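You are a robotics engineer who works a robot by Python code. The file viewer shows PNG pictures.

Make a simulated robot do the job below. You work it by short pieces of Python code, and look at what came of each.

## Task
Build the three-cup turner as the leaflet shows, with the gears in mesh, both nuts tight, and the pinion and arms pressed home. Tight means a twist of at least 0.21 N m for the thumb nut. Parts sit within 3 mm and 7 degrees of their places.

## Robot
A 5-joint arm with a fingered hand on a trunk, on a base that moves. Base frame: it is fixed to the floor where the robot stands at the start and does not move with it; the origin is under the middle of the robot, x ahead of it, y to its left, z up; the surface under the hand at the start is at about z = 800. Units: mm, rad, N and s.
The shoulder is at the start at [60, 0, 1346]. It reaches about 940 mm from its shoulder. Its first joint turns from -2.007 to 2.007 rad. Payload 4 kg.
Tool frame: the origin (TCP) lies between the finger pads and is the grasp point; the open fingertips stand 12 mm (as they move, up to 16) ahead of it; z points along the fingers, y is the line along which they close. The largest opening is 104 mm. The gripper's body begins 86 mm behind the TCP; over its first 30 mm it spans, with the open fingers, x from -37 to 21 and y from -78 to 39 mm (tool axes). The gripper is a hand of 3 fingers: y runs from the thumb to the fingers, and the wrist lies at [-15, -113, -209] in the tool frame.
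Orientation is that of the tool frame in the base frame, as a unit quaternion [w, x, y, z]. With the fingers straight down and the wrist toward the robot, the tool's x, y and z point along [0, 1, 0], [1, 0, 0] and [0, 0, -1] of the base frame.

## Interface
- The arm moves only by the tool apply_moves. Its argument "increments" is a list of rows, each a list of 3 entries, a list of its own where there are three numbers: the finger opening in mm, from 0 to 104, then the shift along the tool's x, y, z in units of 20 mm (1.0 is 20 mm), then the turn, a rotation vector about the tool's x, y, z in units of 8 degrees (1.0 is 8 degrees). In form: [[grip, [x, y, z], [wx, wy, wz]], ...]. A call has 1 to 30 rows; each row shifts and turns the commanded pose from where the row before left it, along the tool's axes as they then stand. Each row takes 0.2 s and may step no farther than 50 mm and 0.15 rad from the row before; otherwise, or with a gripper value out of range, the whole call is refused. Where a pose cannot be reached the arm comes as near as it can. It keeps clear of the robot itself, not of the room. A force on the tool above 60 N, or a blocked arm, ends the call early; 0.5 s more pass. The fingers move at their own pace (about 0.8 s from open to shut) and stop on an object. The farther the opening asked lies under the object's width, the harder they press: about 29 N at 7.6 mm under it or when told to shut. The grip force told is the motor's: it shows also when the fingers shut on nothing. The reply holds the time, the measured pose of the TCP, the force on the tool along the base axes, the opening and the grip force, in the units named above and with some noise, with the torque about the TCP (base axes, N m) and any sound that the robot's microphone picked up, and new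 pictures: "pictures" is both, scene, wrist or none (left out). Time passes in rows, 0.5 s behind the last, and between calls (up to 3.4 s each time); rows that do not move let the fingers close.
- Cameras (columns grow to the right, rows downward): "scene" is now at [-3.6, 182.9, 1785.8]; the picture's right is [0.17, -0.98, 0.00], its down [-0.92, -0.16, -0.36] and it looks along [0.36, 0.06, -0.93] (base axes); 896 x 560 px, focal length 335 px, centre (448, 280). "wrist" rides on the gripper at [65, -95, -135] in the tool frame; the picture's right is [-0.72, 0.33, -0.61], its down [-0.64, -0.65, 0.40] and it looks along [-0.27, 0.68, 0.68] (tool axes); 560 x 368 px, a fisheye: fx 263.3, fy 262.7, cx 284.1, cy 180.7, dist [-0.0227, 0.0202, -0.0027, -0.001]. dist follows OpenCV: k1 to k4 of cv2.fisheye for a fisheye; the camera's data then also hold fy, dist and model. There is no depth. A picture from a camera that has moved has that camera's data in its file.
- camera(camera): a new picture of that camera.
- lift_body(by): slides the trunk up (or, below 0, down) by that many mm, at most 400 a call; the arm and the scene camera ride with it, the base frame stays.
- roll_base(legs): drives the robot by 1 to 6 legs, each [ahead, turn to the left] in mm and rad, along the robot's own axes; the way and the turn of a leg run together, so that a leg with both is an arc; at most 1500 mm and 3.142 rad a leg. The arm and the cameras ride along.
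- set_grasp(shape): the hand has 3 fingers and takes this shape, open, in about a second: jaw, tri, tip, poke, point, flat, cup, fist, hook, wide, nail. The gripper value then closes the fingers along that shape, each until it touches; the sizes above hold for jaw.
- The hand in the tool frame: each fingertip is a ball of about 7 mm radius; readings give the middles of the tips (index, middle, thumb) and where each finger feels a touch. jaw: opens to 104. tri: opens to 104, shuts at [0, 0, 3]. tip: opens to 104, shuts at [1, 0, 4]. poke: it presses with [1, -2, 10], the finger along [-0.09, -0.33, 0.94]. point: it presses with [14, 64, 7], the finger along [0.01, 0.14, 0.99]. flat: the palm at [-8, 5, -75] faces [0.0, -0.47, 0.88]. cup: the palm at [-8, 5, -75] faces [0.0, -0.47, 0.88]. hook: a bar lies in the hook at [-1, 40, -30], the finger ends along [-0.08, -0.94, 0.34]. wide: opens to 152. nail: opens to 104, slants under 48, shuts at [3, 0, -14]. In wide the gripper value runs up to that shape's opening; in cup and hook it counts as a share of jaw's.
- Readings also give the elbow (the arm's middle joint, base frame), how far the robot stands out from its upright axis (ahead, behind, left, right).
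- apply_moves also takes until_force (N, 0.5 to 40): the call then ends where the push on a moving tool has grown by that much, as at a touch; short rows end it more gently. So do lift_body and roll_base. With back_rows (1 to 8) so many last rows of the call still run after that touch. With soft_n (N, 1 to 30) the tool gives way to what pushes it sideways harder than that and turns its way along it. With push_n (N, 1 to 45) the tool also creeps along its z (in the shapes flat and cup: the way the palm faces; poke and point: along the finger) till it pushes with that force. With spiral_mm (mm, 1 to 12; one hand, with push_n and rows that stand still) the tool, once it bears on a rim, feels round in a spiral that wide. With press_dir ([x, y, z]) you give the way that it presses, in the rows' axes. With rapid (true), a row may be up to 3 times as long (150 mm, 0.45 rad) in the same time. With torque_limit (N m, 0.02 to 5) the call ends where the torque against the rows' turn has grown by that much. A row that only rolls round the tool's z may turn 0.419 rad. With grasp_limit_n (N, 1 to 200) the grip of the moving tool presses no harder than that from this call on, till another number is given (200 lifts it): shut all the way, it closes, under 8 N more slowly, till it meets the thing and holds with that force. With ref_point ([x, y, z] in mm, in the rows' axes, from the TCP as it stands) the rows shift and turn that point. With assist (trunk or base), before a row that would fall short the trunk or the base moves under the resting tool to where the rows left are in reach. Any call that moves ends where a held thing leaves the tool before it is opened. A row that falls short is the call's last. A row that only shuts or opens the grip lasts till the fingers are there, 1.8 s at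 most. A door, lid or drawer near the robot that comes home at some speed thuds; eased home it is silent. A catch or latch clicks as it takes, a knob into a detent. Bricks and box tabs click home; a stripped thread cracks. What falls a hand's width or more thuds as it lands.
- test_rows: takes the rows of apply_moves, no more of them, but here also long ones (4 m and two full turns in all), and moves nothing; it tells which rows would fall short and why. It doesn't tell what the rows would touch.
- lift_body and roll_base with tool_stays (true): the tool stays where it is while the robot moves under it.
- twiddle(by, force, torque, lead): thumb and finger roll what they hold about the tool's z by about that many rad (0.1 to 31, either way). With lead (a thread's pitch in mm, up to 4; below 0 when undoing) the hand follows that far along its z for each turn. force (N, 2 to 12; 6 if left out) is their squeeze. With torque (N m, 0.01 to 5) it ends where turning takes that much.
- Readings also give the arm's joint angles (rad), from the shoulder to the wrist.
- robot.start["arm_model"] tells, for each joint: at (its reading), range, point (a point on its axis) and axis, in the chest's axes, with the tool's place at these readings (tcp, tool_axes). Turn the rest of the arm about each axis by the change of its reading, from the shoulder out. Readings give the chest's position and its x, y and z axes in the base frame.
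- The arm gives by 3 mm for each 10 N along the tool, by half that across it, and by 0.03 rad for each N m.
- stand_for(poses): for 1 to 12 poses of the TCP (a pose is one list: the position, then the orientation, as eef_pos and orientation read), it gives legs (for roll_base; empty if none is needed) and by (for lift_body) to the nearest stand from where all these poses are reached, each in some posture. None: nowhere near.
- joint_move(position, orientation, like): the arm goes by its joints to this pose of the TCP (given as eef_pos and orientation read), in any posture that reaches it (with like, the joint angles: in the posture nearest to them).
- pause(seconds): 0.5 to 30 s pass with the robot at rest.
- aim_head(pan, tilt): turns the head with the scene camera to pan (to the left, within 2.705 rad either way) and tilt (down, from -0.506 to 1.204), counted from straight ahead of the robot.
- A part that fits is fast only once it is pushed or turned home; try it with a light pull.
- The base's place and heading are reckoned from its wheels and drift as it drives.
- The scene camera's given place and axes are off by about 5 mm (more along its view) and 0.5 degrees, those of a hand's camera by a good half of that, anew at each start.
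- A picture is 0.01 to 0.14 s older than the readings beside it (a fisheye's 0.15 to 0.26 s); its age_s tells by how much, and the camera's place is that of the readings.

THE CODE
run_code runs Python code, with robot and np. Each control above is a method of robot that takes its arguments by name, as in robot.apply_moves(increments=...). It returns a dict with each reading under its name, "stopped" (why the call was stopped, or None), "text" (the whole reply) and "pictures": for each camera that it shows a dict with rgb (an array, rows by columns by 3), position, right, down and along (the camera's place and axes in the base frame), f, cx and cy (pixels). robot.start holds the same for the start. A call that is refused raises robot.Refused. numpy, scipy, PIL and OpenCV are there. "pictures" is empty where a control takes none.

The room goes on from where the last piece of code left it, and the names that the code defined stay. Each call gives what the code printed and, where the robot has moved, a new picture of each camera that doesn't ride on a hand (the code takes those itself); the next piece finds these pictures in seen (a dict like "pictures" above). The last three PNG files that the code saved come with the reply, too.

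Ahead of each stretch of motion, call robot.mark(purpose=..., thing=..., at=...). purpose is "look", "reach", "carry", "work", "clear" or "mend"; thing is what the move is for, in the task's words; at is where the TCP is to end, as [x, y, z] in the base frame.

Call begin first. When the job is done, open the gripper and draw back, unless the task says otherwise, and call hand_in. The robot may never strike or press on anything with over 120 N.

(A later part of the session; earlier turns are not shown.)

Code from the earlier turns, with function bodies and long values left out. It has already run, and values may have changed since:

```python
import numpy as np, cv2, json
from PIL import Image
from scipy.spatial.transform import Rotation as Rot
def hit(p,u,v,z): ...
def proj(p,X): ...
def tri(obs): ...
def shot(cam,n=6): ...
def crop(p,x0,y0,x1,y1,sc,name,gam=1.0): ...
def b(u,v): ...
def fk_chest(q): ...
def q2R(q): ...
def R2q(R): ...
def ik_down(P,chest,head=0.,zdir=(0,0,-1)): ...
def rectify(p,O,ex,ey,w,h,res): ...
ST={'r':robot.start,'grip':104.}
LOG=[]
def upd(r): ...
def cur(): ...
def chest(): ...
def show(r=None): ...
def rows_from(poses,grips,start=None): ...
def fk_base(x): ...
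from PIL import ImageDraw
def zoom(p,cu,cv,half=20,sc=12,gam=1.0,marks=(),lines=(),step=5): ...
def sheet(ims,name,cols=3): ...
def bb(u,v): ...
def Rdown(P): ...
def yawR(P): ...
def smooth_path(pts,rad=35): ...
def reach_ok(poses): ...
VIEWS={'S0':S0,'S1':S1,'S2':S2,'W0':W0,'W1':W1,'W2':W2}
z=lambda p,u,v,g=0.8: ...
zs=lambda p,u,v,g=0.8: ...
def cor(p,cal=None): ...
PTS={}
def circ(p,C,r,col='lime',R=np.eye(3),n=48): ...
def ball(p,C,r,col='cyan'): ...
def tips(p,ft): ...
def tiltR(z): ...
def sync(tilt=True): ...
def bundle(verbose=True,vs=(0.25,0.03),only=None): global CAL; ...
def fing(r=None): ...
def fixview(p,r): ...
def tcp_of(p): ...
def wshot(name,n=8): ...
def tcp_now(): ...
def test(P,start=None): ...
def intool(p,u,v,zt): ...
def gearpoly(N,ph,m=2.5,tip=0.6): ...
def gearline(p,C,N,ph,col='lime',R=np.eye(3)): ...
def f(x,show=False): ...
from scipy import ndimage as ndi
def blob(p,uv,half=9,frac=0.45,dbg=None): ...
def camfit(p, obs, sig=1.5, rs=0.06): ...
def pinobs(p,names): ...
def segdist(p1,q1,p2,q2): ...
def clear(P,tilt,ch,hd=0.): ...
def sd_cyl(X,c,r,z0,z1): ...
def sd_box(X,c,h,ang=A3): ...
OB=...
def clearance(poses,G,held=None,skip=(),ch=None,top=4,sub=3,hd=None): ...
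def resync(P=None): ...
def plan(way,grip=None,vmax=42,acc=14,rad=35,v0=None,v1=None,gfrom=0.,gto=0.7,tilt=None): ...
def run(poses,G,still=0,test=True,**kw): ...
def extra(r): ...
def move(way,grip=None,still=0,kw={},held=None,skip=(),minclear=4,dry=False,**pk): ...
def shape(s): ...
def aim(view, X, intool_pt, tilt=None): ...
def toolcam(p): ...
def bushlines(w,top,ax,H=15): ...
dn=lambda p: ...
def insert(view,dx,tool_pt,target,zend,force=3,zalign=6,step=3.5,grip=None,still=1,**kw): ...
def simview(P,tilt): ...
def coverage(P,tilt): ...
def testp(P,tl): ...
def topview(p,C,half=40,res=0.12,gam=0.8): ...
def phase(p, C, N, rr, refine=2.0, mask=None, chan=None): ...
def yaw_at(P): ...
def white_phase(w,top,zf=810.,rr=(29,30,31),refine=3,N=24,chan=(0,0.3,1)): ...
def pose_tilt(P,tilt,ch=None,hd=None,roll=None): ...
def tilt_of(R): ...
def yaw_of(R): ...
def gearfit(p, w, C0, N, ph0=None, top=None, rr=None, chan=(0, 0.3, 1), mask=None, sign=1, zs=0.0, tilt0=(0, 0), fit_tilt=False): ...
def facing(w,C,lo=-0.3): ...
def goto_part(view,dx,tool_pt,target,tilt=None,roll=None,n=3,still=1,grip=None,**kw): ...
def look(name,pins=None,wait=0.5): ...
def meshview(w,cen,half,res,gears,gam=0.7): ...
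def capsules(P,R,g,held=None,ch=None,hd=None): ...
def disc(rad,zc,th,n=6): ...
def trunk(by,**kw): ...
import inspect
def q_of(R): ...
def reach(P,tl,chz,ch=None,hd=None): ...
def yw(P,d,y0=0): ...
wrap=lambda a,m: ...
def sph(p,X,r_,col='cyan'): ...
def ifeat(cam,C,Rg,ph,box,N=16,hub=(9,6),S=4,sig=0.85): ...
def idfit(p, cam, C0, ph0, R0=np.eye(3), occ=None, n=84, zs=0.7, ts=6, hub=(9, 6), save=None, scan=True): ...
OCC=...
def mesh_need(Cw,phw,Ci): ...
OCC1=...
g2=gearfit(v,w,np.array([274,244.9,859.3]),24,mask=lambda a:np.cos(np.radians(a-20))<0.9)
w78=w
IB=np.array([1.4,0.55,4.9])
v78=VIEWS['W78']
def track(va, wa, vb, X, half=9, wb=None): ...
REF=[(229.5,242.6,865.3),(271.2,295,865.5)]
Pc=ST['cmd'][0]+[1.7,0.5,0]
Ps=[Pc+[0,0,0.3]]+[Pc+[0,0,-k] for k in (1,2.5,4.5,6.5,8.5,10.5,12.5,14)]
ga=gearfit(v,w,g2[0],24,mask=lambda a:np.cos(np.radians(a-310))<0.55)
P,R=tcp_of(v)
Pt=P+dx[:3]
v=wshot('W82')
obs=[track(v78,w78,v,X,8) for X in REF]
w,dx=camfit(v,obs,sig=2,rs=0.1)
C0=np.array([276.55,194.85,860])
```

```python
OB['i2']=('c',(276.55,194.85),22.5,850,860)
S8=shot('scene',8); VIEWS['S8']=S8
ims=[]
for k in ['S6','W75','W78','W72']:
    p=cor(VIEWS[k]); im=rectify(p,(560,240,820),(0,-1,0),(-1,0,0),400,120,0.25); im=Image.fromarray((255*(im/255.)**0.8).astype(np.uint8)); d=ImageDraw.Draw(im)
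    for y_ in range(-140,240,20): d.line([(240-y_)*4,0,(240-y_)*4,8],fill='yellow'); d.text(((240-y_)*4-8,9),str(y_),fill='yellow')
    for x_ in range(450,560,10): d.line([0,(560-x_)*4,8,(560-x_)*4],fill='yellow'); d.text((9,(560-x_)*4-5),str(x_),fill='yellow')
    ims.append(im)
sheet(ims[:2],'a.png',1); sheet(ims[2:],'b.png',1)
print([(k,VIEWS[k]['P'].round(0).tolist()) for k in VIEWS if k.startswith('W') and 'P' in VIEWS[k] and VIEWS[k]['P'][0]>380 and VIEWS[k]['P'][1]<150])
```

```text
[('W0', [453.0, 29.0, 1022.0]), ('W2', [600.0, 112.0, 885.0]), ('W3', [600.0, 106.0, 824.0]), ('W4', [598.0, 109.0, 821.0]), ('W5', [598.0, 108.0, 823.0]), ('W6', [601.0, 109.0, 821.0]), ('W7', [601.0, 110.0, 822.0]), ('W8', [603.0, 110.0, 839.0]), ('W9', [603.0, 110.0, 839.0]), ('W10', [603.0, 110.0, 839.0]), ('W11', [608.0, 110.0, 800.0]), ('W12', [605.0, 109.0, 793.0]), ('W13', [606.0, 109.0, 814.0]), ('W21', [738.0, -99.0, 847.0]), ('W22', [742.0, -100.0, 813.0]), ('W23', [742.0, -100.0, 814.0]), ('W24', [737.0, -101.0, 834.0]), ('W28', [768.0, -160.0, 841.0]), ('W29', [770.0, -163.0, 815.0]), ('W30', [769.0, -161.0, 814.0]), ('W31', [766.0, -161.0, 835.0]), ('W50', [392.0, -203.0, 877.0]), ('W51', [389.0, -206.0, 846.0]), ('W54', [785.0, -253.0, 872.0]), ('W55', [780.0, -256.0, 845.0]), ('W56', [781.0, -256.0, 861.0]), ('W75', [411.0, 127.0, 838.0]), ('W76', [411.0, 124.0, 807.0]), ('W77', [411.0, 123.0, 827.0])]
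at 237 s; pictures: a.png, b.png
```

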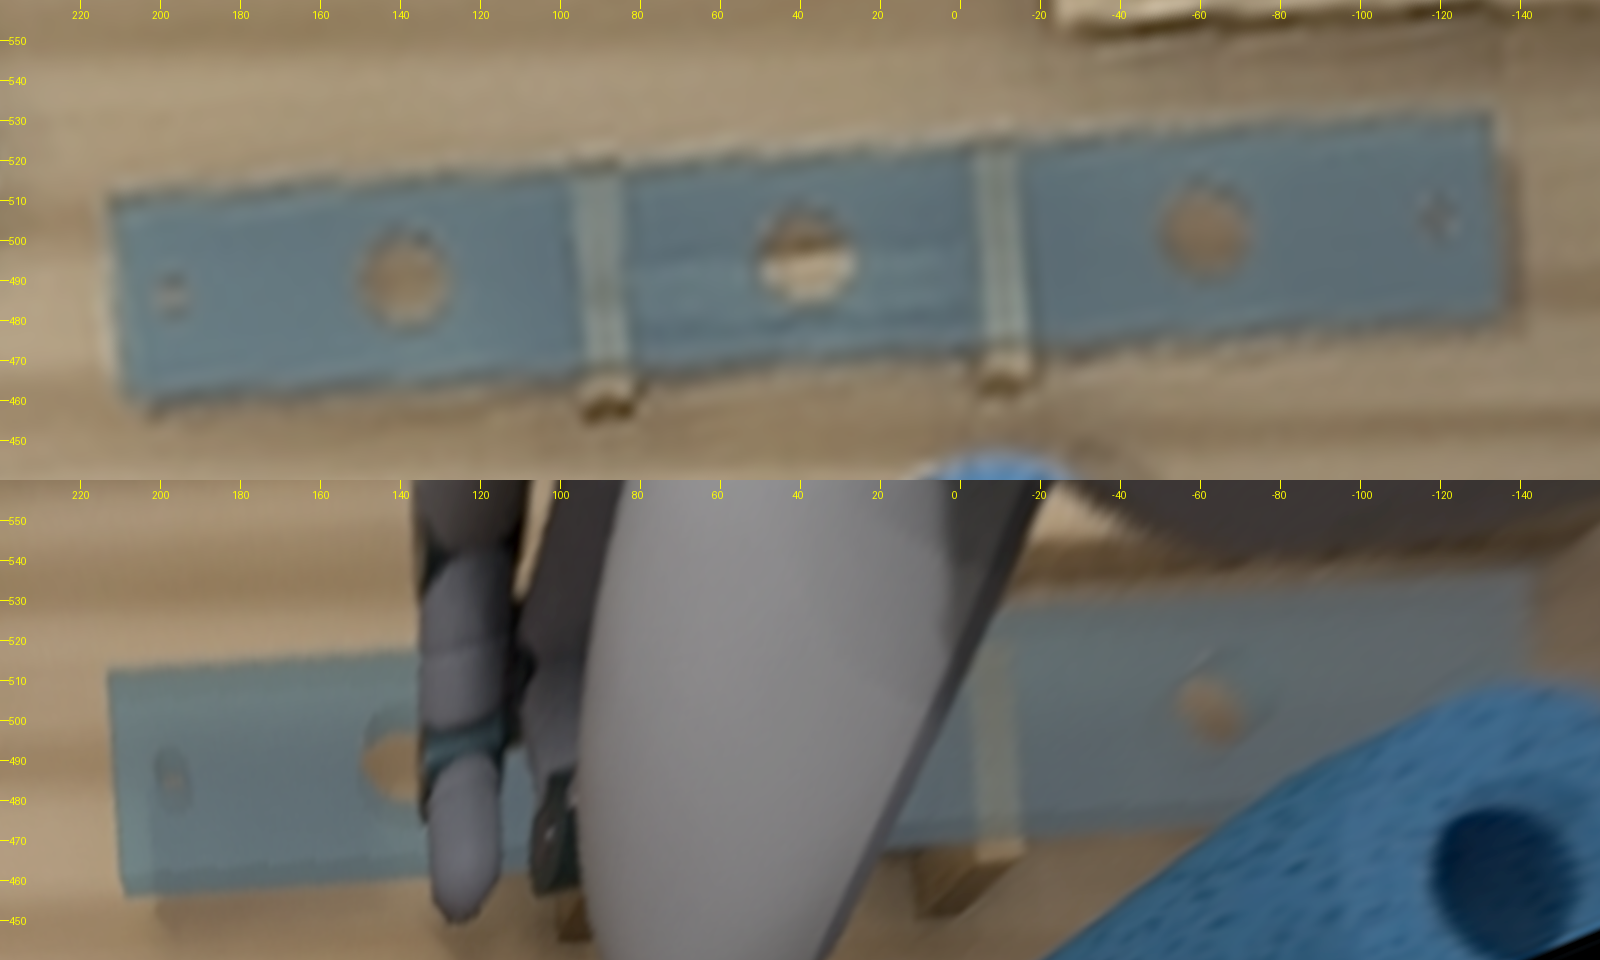

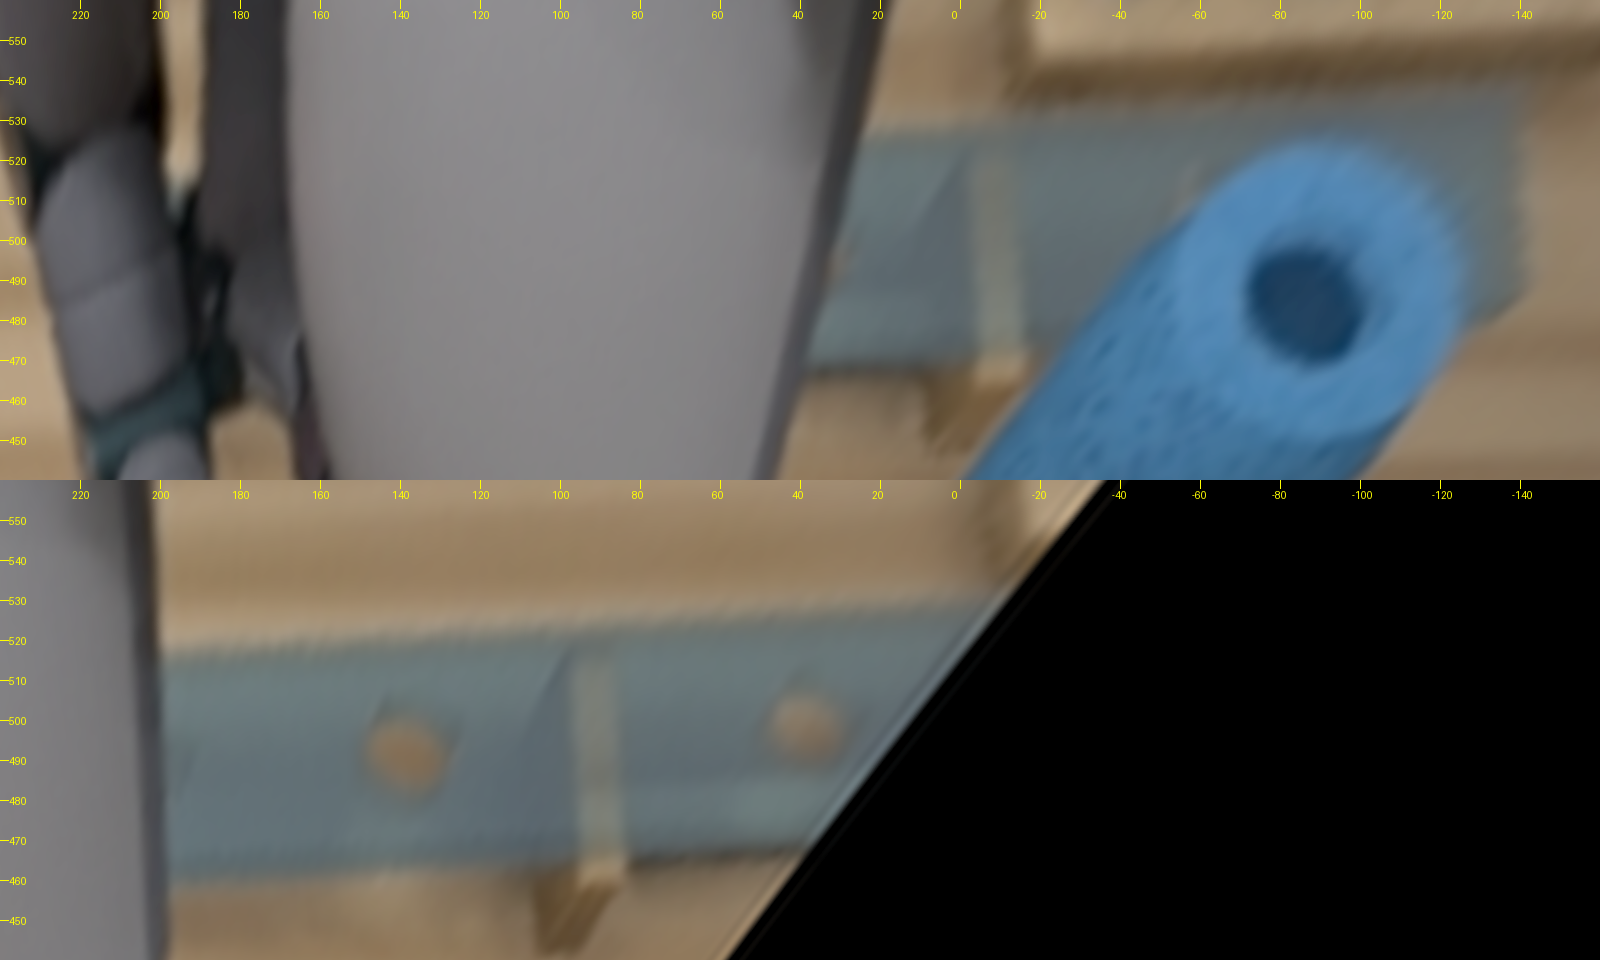

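```python
ims=[]
for k in ['W63','W67','W78','W72']:
    p=cor(VIEWS[k]); c=np.array(VIEWS[k]['r']['chest position'])
    im=rectify(p,(c[0]+400,450,250),(0,-1,0),(-1,0,0),700,600,1.0); im=Image.fromarray((255*(im/255.)**0.55).astype(np.uint8)); d=ImageDraw.Draw(im)
    for y_ in range(-200,450,100): d.line([(450-y_),0,(450-y_),600],fill='yellow'); d.text(((450-y_)+2,2),str(y_),fill='yellow')
    for x_ in range(-100,400,100): d.line([0,(400-x_),700,(400-x_)],fill='yellow'); d.text((2,(400-x_)+2),str(x_),fill='yellow')
    d.text((300,560),k+str(p['position'].round(0)-c*[1,1,0]),fill='red'); ims.append(im)
sheet(ims,'a.png',2)
Image.fromarray((255*(S8['rgb']/255.)**0.7).astype(np.uint8)).resize((1612,1008),Image.LANCZOS).save('b.png')
print(sorted(set(tuple(l['stands out']) for l in LOG))[:3])
```

```text
[(292.0, 286.0, 326.0, 381.0), (295.0, 286.0, 326.0, 381.0), (304.0, 286.0, 446.0, 326.0)]
at 237 s; pictures: a.png, b.png
```

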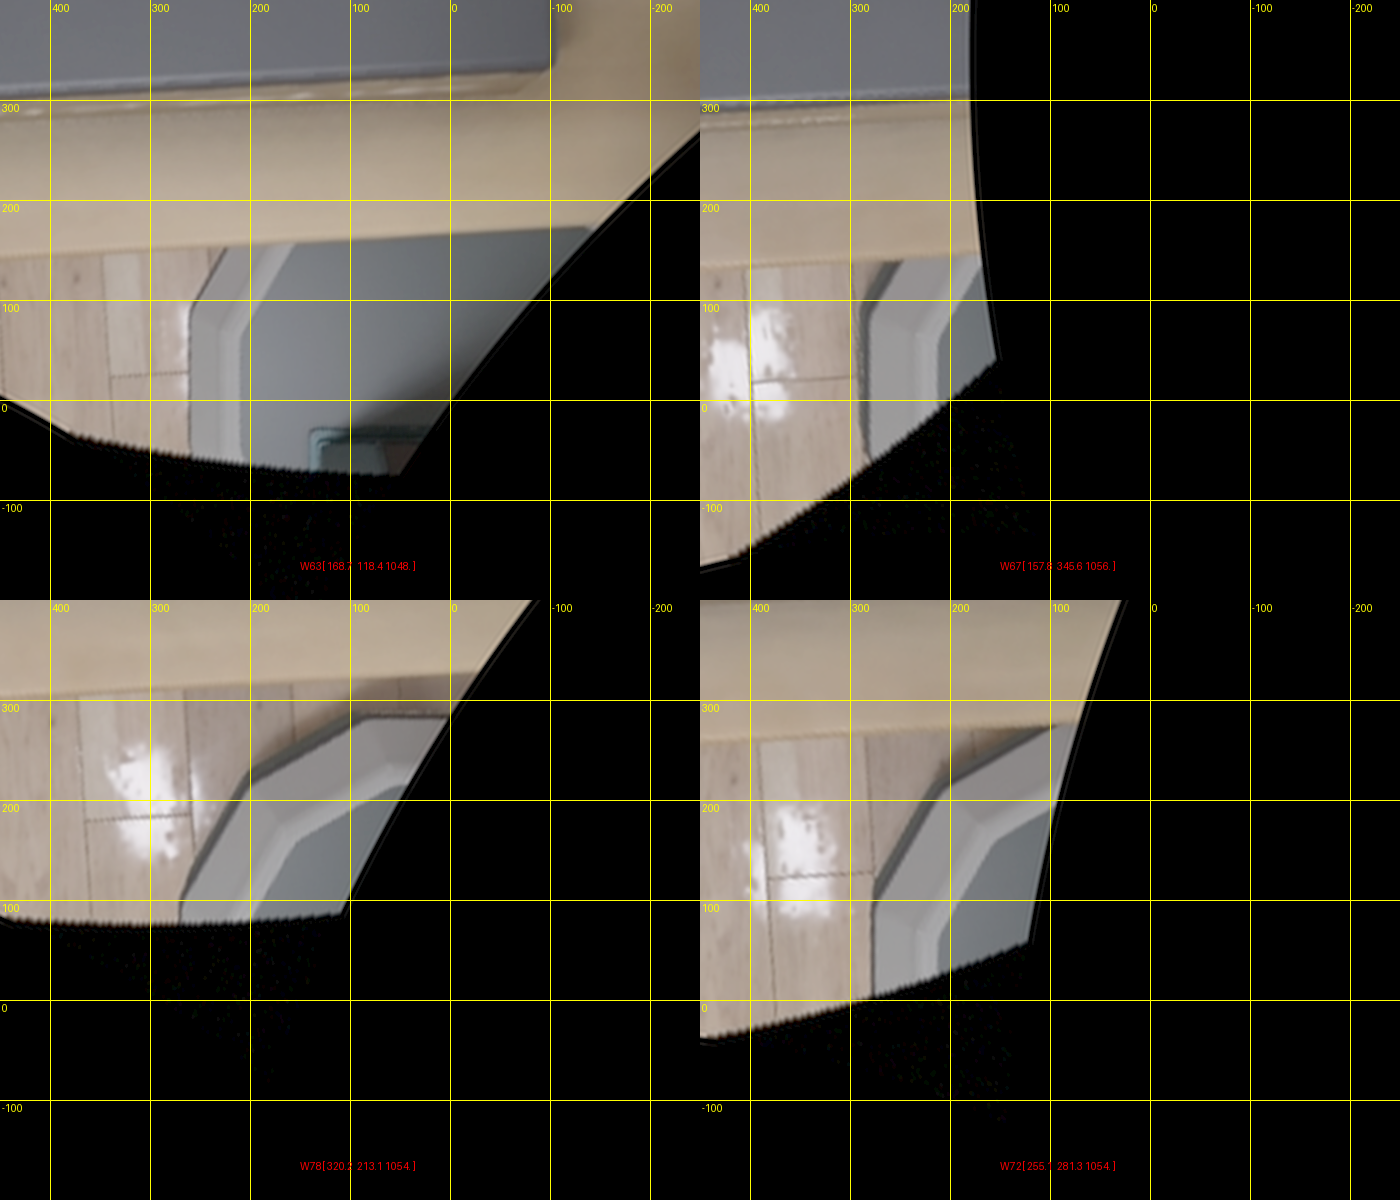

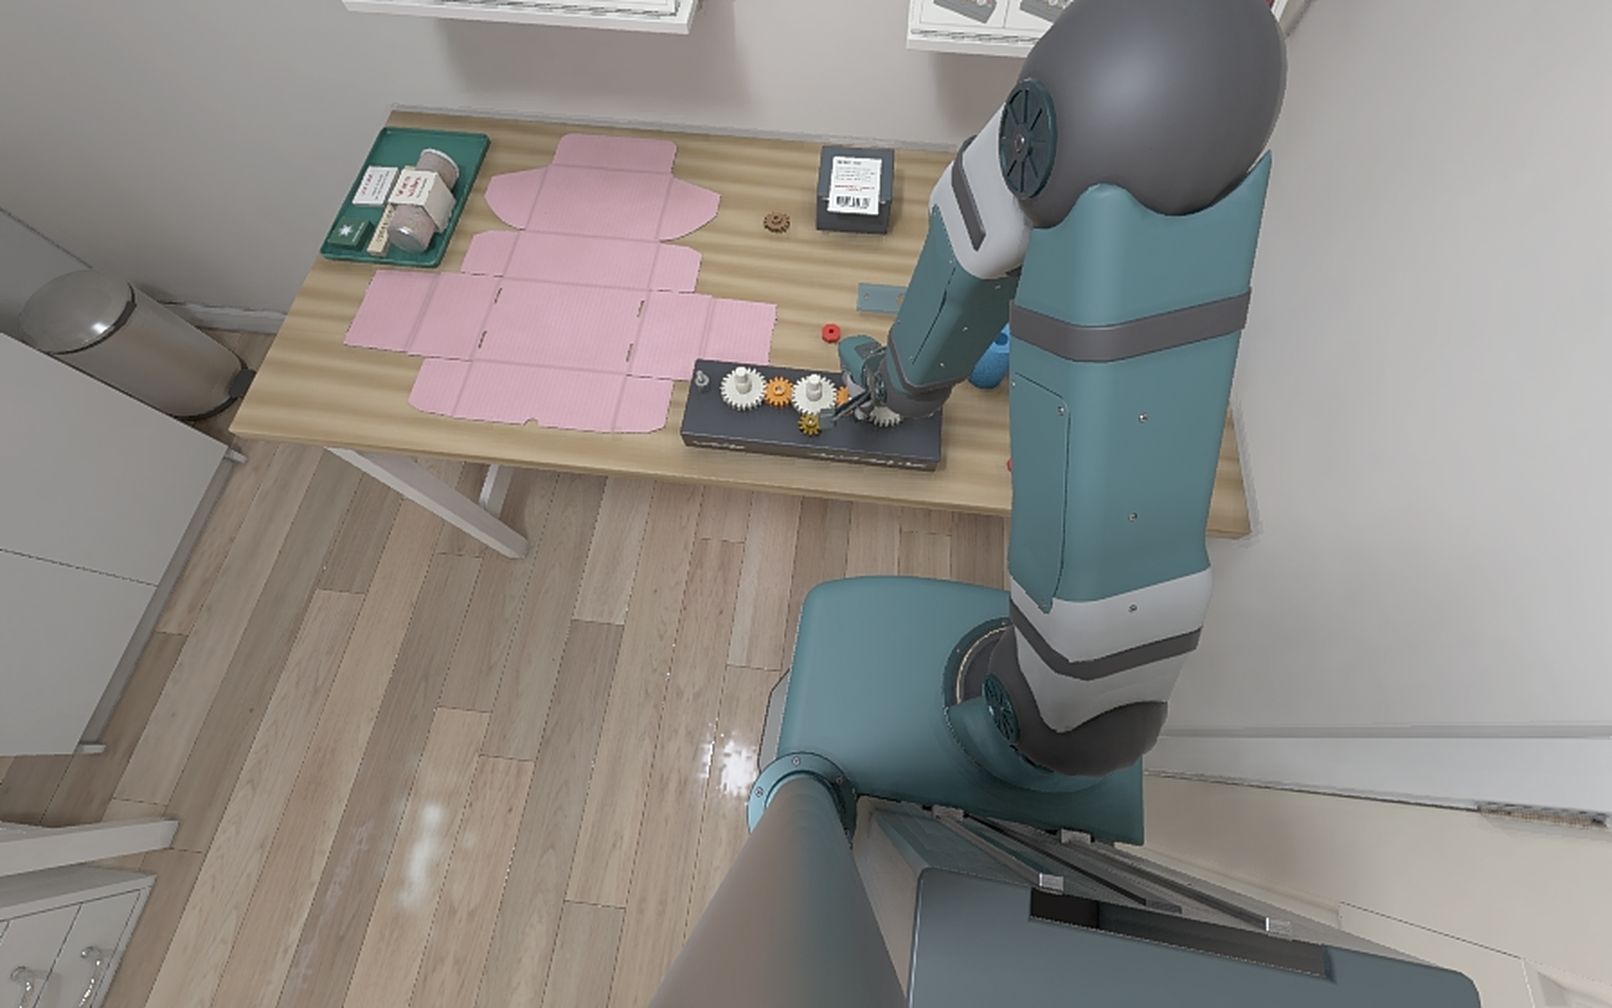

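```python
Pc=ST['cmd'][0]
robot.mark(purpose='reach',thing='clear plate',at=[495,38,822])
ST['roll']=0.
poses,G=plan([(Pc[0],Pc[1],905,0),(335,175,930,0),(460,70,925,0)],22,rad=22,vmax=42)
poses=[(p_,pose_tilt(p_,0,roll=3.4*max(0,1-max(0,k-1)/4))) for k,(p_,R_) in enumerate(poses)]
c=clearance(poses,G,skip=('i2','g3d','g2d','pins','bushes','base')); assert c>4
r=run(poses,G)
shape('tri')
r=move([(490,44,890),(494,38,858)],68,still=4,gto=0.7,vmax=26)
v=wshot('W83'); w=cor(v); fing()
Image.fromarray(v['rgb']).resize((1120,736),Image.LANCZOS).save('a.png')
def plateview(p,C,ang,hw=190,hh=45,res=0.24,gam=0.8):
    a=np.radians(ang); n_=np.array([np.cos(a),np.sin(a),0]); l=np.array([-np.sin(a),np.cos(a),0])
    im=rectify(p,np.array(C)+n_*hh+l*hw,-l,-n_,2*hw,2*hh,res); im=Image.fromarray((255*(im/255.)**gam).astype(np.uint8)); d=ImageDraw.Draw(im)
    f=lambda s,t:((hw-s)/res,(hh-t)/res)
    d.line([f(172,25),f(-172,25),f(-172,-25),f(172,-25),f(172,25)],fill='red')
    for s,r_ in((159.5,5),(100,12),(0,12),(-100,12),(-159.5,5)): x,y=f(s,0); d.ellipse([x-r_/res,y-r_/res,x+r_/res,y+r_/res],outline='red')
    return im
sheet([plateview(w,(495.5,38.5,821.5),3.4),plateview(w,(495.5,38.5,815.5),3.4),plateview(cor(shot('scene')),(495.5,38.5,821.5),3.4)],'b.png',1)
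```

```text
clear: [('g3', (20, 'thumb2', [276.0, 193.0, 864.0])), ('g2', (25, 'idx', [277.0, 193.0, 883.0])), ('pinion', (41, 'thumb', [276.0, 193.0, 864.0])), ('i1', (63, 'idx', [276.0, 193.0, 864.0]))]
t 239.0 stop None | pos [460.2, 71.9, 924.8] z [0.004, 0.002, -1.0] yaw 5.7 | F [-1.1, 0.1, 0.3] T [-0.01, -0.01, -0.02] | open 22.9 gf 0.1 | chest [-160.2, -0.1, 1141.6]
clear: [('foam1', (19, 'thumb2', [494.0, 38.0, 858.0])), ('plate', (29, 'idx', [494.0, 38.0, 858.0])), ('rack', (71, 'mid', [494.0, 38.0, 858.0])), ('arm1', (71, 'mid', [494.0, 38.0, 858.0]))]
t 242.0 stop None | pos [494.0, 40.5, 859.0] z [0.004, 0.001, -1.0] yaw 2.3 | F [0.3, 0.2, -0.1] T [0.01, -0.01, -0.02] | open 69.0 gf 0.1 | chest [-160.2, -0.2, 1141.6]
tips [[8.5, 40.3, 2.9], [-8.6, 40.9, 3.7], [-0.8, -41.6, 2.6]] touch None meanF [-0.35, 0.27, -0.1]
at 242 s; pictures: scene, a.png, b.png
```

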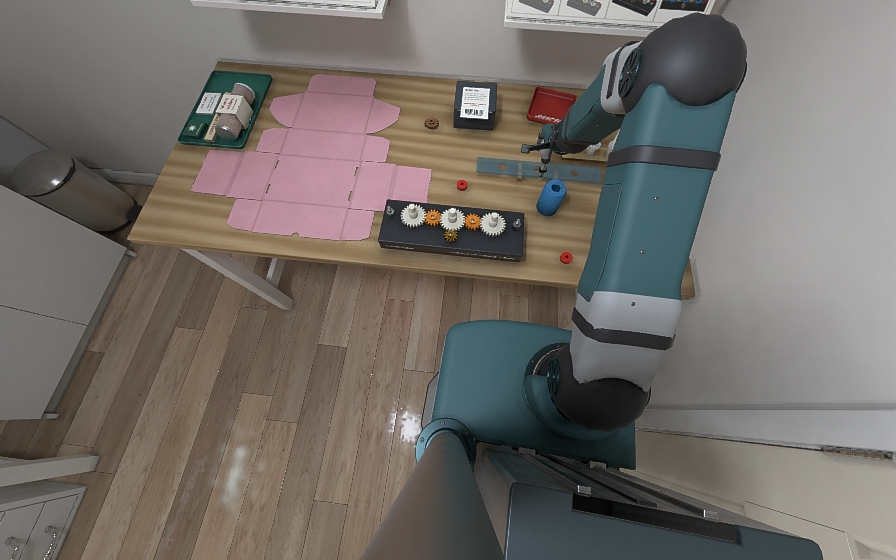

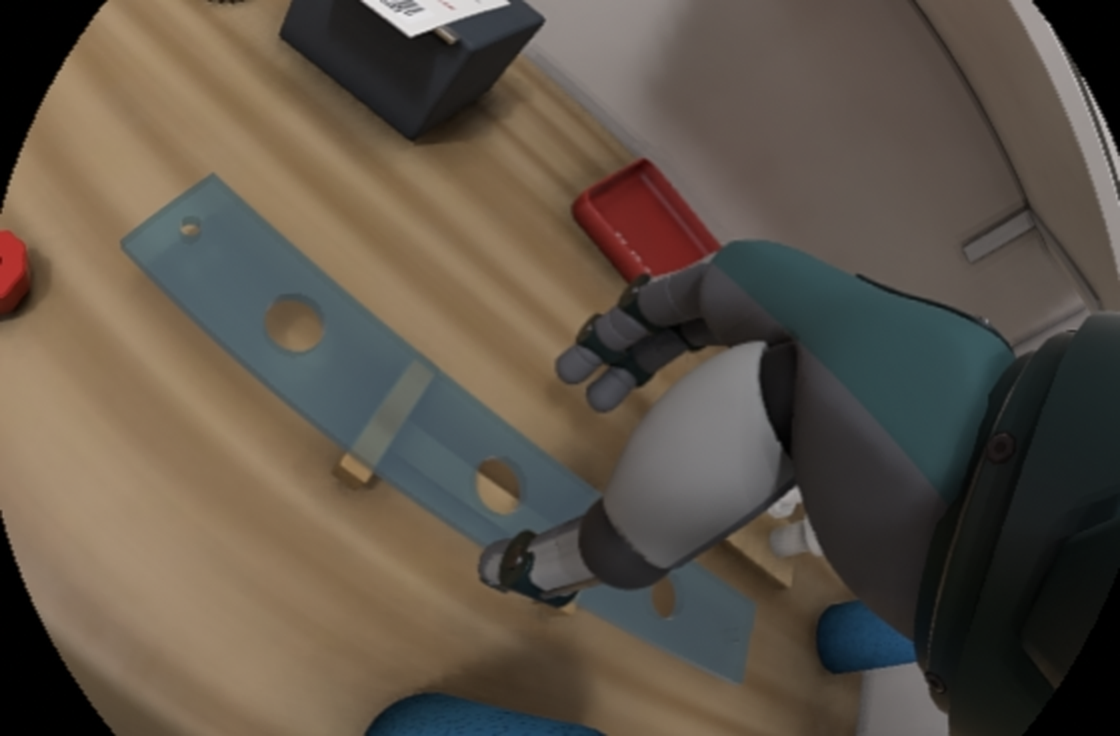

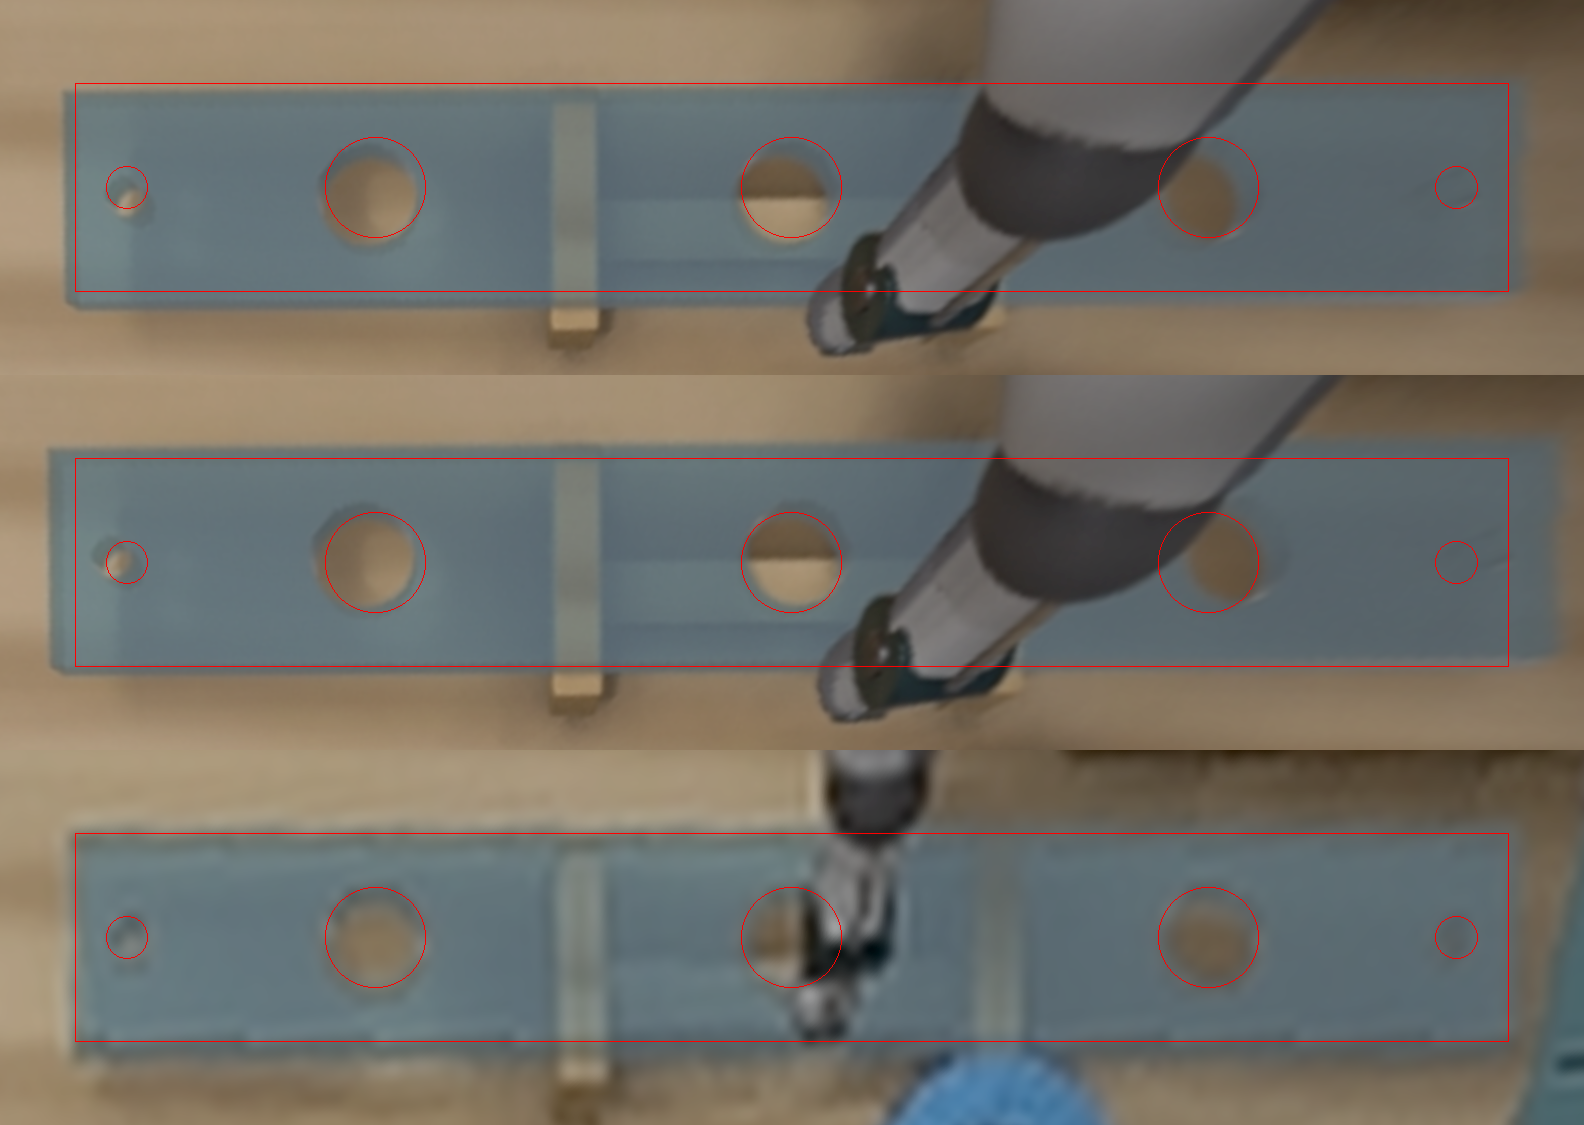

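```python
PL=dict(L=345.,W=48.,t=5.,hs=159.2,hb=100.2,rs=5.,rb=12.)
def plate_mask(cam,C,Rp,g,S=3,shape_=(368,560)):
    # C centre of the top face; Rp columns: across, along, up
    px=lambda X: np.round(((proj(cam,C+np.array(X,float)@Rp.T)+0.5)*S-0.5)*16).astype(np.int32)
    s=np.linspace(-1,1,25); o=np.ones(25); ring=np.r_[np.c_[o,s],np.c_[-s,o],np.c_[-o,-s],np.c_[s,-o]]*[g['W']/2,g['L']/2]
    M=np.zeros((shape_[0]*S,shape_[1]*S),np.uint8); T=px(np.c_[ring,0*ring[:,0]]); B=px(np.c_[ring,0*ring[:,0]-g['t']])
    cv2.fillPoly(M,[T],255,cv2.LINE_AA,4); cv2.fillPoly(M,[B],255,cv2.LINE_AA,4)
    for i in range(len(T)-1): cv2.fillConvexPoly(M,np.array([T[i],T[i+1],B[i+1],B[i]]),255,8,4)
    t=np.linspace(0,2*np.pi,40); H1=np.zeros_like(M); H2=np.zeros_like(M)
    for y_,r_ in((g['hs'],g['rs']),(g['hb'],g['rb']),(0,g['rb']),(-g['hb'],g['rb']),(-g['hs'],g['rs'])):
        c=np.c_[r_*np.cos(t),y_+r_*np.sin(t),0*t]; cv2.fillPoly(H1,[px(c)],255,cv2.LINE_AA,4); cv2.fillPoly(H2,[px(c-[0,0,g['t']])],255,cv2.LINE_AA,4)
    M=M.astype(np.float32)/255*(1-np.minimum(H1,H2).astype(np.float32)/255)
    return cv2.GaussianBlur(cv2.resize(M,shape_[::-1],interpolation=cv2.INTER_AREA),(0,0),0.8)
def platefit(p,cam,C0,R0,occ,free=(),sig=(3,3,3,2,2,2),save=None,g0=None,its=8):
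    I=p['rgb'].astype(np.float32); bl=(I[...,2]-I[...,0])/(I[...,2]+I[...,0]+10); g0=dict(PL if g0 is None else g0); C0=np.array(C0,float)
    O=np.zeros((368,560),np.uint8)
    for poly in occ: cv2.fillPoly(O,[np.round(np.array(poly)).astype(np.int32)],1)
    def par(x):
        g=dict(g0)
        for i,k in enumerate(free): g[k]+=x[6+i]
        return C0+R0@x[:3],R0@Rot.from_rotvec(np.radians(x[3:6])).as_matrix(),g
    x=np.zeros(6+len(free)); st=np.r_[.4,.4,.4,.4,.15,.15,[.4]*len(free)]; sg=np.r_[sig,[2.]*len(free)]
    for it in range(its):
        M=plate_mask(cam,*par(x)); ins=(M>0.98)&(O==0)&(ndi.distance_transform_edt(M>0.5)>1.5); d=ndi.distance_transform_edt(M<0.5); out=(d>2.5)&(d<7)&(O==0)
        sm=lambda m:ndi.gaussian_filter(bl*m,6)/(ndi.gaussian_filter(m*1.,6)+1e-6); a,b_=sm(out),sm(ins); tgt=np.clip((bl-a)/np.maximum(b_-a,0.05),-0.1,1.1)
        band=(d<4.5)&(ndi.distance_transform_edt(M>0.5)<4.5)&(O==0)&(b_-a>0.08)
        res=lambda x:np.r_[(plate_mask(cam,*par(x))-tgt)[band]/0.5,x/sg]
        r0=res(x); wg=1/np.sqrt(1+(r0/0.5)**2); wg[-len(x):]=1; J=np.stack([(res(x+st*e)-res(x-st*e))/2 for e in np.eye(len(x))],1)
        dd=np.linalg.lstsq(J*wg[:,None],-r0*wg,rcond=None)[0]; x=x+dd*st
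        if np.abs(dd).max()<0.08: break
    C,Rp,g=par(x); print('plate',C.round(2),'rotvec deg',np.degrees(Rot.from_matrix(Rp).as_rotvec()).round(2),{k:round(g[k],2) for k in free},'rms %.3f'%np.sqrt((r0[:-len(x)]**2).mean()),it)
    if save:
        e=np.where(band,plate_mask(cam,C,Rp,g)-tgt,0); im=np.stack([I[...,k]*0.6 for k in range(3)],-1); im[band]=np.stack([128+e*250,128-e*0,128-e*250],-1)[band]
        Image.fromarray(im.clip(0,255).astype(np.uint8)[40:368,20:440]).resize((1680,1312),Image.NEAREST).save(save)
    return C,Rp,g
OCP=[[(236,284),(240,270),(262,262),(288,250),(300,238),(305,215),(330,185),(400,165),(440,230),(410,275),(385,268),(345,280),(332,292),(310,299),(292,303),(290,312),(265,304),(238,296)],[(163,228),(172,222),(194,236),(184,248),(165,244)]]
Rz=lambda a:Rot.from_euler('z',np.radians(a)).as_matrix()
pf=platefit(v,w,(494,38.5,822.5),Rz(3.6),OCP,free=('L','W','t','rs','rb'),sig=(5,5,5,.02,.5,2),save='a.png')
```

```text
plate [493.72  39.52 823.42] rotvec deg [-0.01 -0.31  3.78] {'L': np.float64(344.3), 'W': np.float64(48.63), 't': np.float64(6.73), 'rs': np.float64(5.16), 'rb': np.float64(12.1)} rms 0.169 7
at 242 s; pictures: a.png
```

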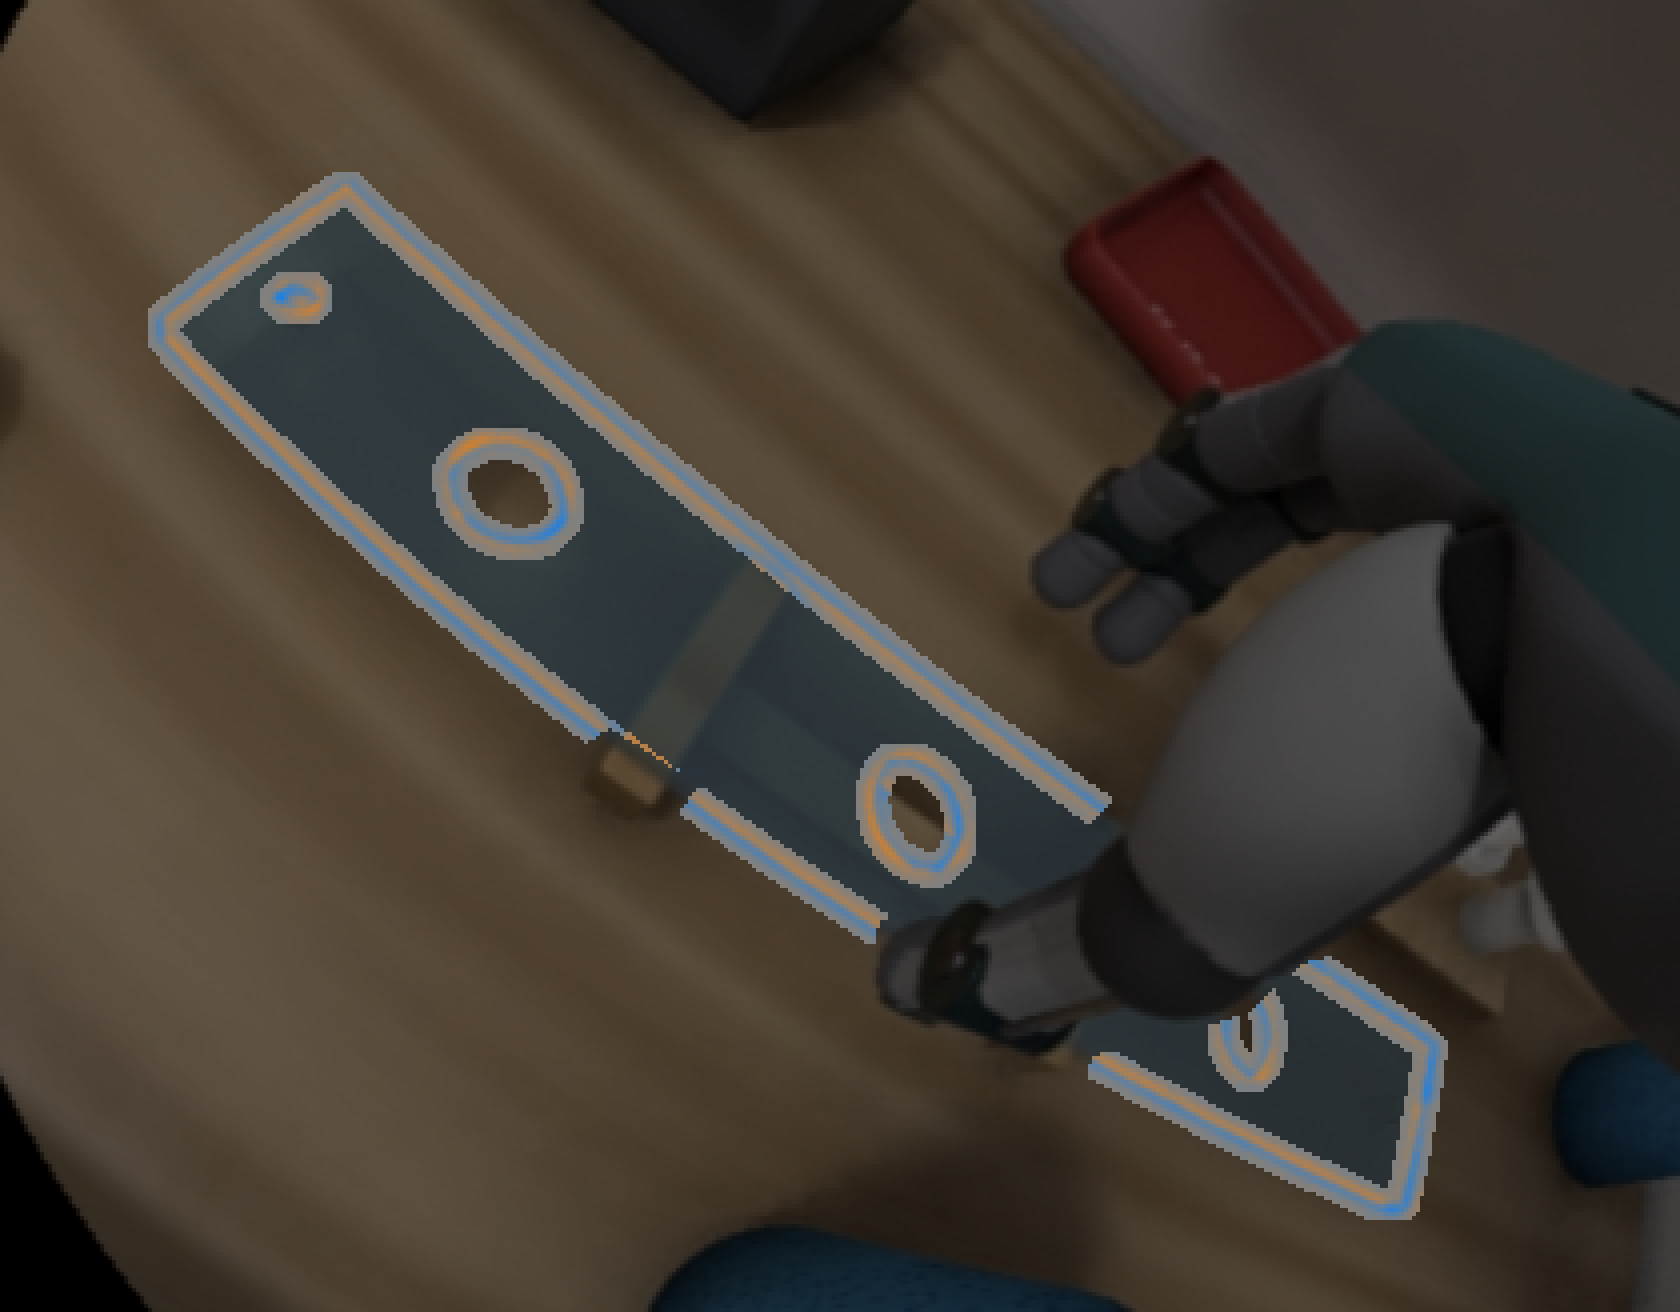

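```python
src=inspect.getsource(plate_mask).replace("(0,0),0.8)","(0,0),1.35)"); exec(src)
g0=dict(L=345.,W=49.,t=6.,hs=159.2,hb=100.2,rs=5.2,rb=12.)
pf=platefit(v,w,(493.7,39.5,823),Rz(3.7),OCP,free=('L','W','t','rs','rb','hs'),sig=(5,5,5,.02,.5,2),save='a.png',g0=g0,its=12)
PL=dict(pf[2])
v75=VIEWS['W75']; w75,_=camfit(v75,[(PTS['I2'],np.array([18.0,282.5]))],sig=1)
print(proj(cor(v75),PTS['I2']))
OC75=[[(280,205),(290,185),(310,160),(360,130),(400,200),(400,250),(370,285),(330,300),(250,300),(250,240)],[(360,275),(390,268),(385,305),(360,305)],[(305,368),(310,320),(420,313),(440,368)]]
platefit(v75,cor(v75),pf[0],pf[1],OC75,sig=(5,5,.01,.02,.02,2)); platefit(v75,cor(v75),pf[0],pf[1],OC75,sig=(5,5,5,.02,.02,2))
S9=shot('scene',8)
```

```text
plate [493.6   39.68 823.66] rotvec deg [-0.01 -0.24  3.79] {'L': np.float64(343.62), 'W': np.float64(48.49), 't': np.float64(6.7), 'rs': np.float64(5.15), 'rb': np.float64(12.15), 'hs': np.float64(158.37)} rms 0.089 11
cam shift [ 0.48  1.09  0.15  0.01 -0.   -0.  ] res px [-0. -0.]
[ 17.12 279.17]
plate [494.64  38.96 823.66] rotvec deg [-0.02 -0.24  3.83] {} rms 0.196 7
plate [494.31  38.95 824.01] rotvec deg [-0.01 -0.24  3.85] {} rms 0.193 7
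at 242 s; pictures: a.png
```

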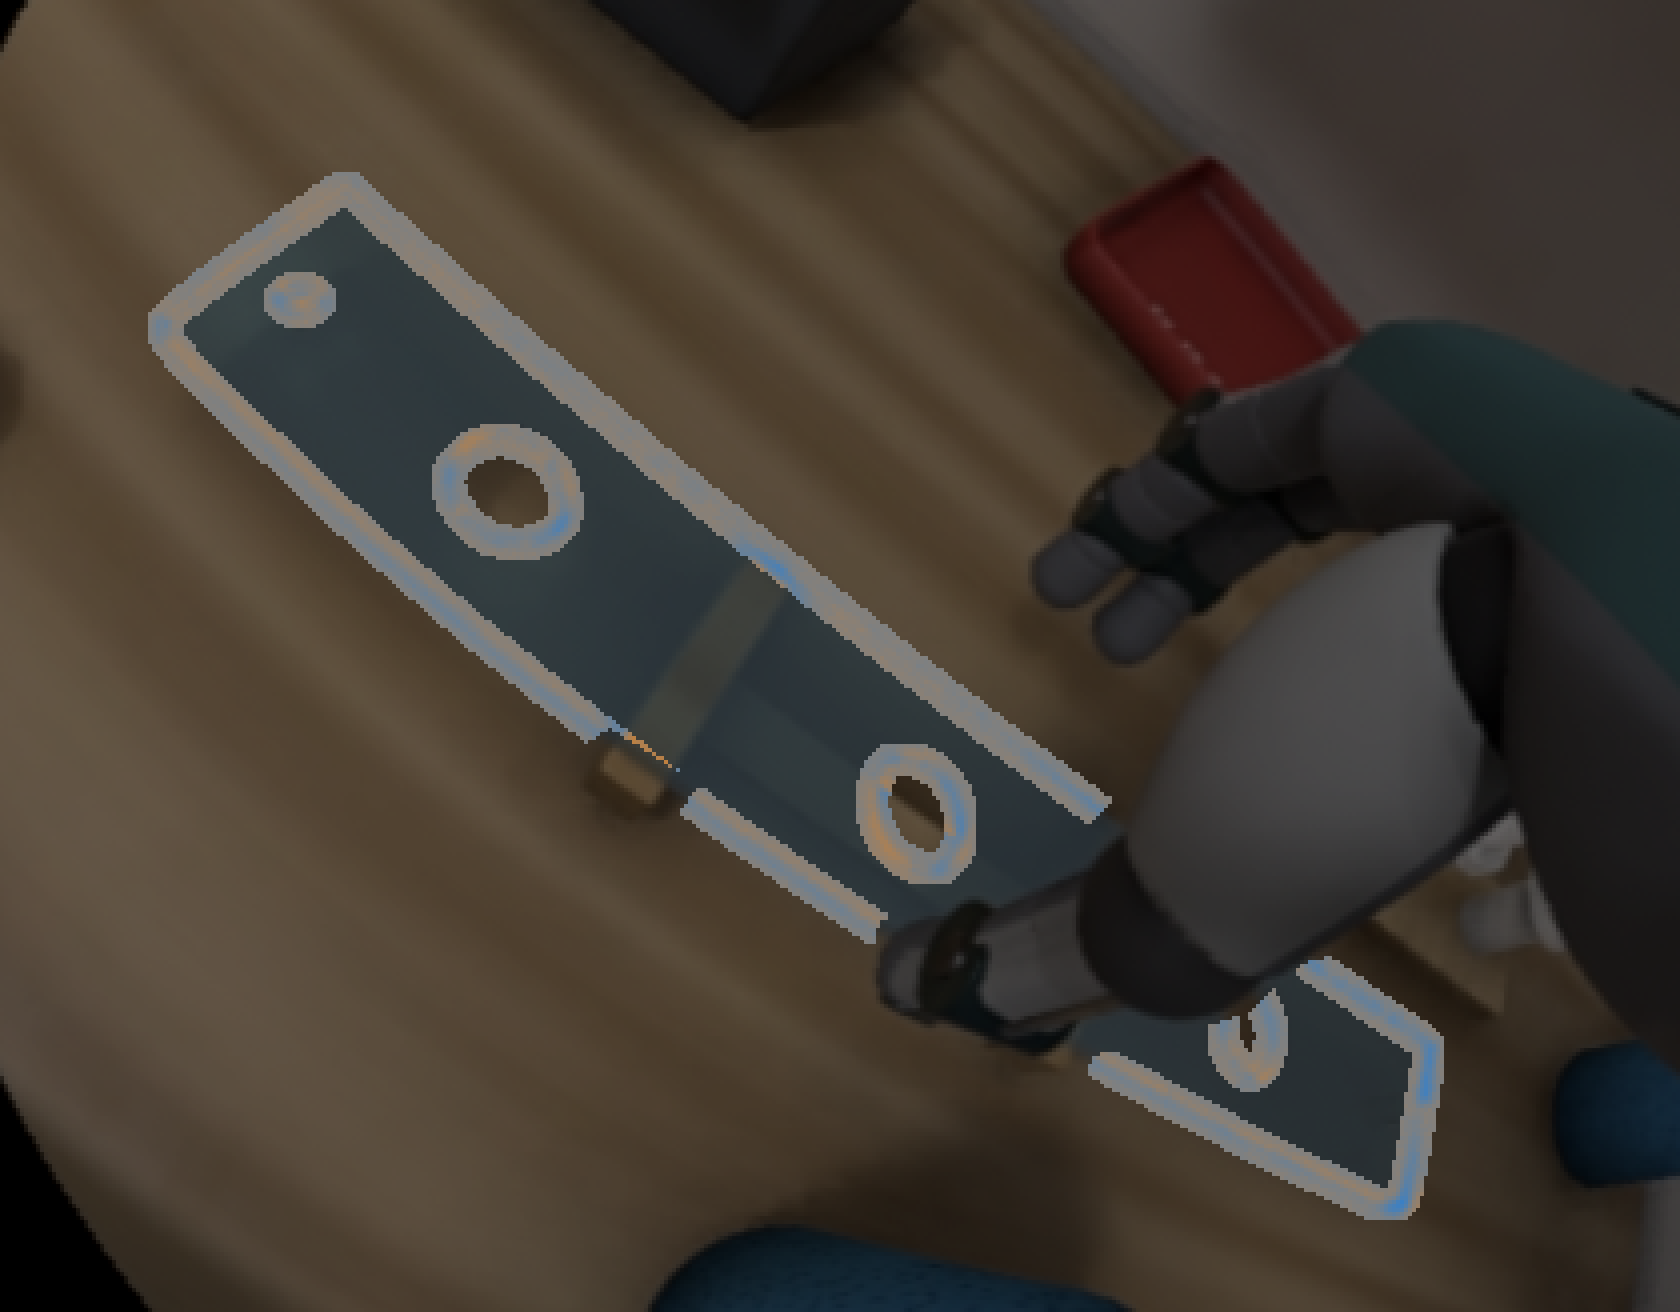

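```python
A=aim(v,[494.1,39.6,819.6],(0,0.2,3.3)); print(A)
plate_ob=OB.pop('plate')
r=move([(A[0],A[1],A[2]+18),A],grip=62,still=2,rad=8,vmax=14,acc=8)
v=wshot('W84'); w=cor(v); tc=toolcam(v); P,R=tcp_of(v); fing()
Image.fromarray(v['rgb']).resize((1120,736),Image.LANCZOS).save('b.png')
OCP=[[(238,280),(242,264),(262,256),(288,246),(300,236),(305,215),(330,185),(400,165),(440,230),(410,275),(385,268),(345,280),(332,290),(310,297),(292,300),(290,308),(265,300),(240,292)],[(274,190),(278,168),(310,140),(360,125),(360,190),(318,200),(302,212),(290,208)]]
pf2=platefit(v,w,pf[0],pf[1],OCP,sig=(5,5,5,.02,.5,2),save='a.png'); print('in tool',R.T@(pf2[0]-P))
```

```text
[493.84  37.14 821.94]
clear: [('foam1', (19, 'thumb2', [494.0, 37.0, 844.0])), ('rack', (59, 'mid', [494.0, 37.0, 823.0])), ('arm1', (71, 'mid', [494.0, 38.0, 857.0])), ('base', (105, 'thumb2', [494.0, 37.0, 823.0]))]
t 243.5 stop None | pos [494.9, 39.2, 821.4] z [0.003, 0.0, -1.0] yaw 2.3 | F [0.2, 0.4, -0.4] T [0.03, -0.04, 0.0] | open 62.4 gf 0.1 | chest [-160.2, -0.2, 1141.6]
tips [[8.7, 37.4, 3.1], [-8.6, 37.6, 3.8], [-0.1, -39.0, 3.0]] touch None meanF [0.37, 0.28, 0.03]
plate [493.97  39.69 822.82] rotvec deg [-0.03 -0.37  3.76] {} rms 0.114 4
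in tool [ 0.42 -0.98 -1.35]
at 244 s; pictures: scene, b.png, a.png
```

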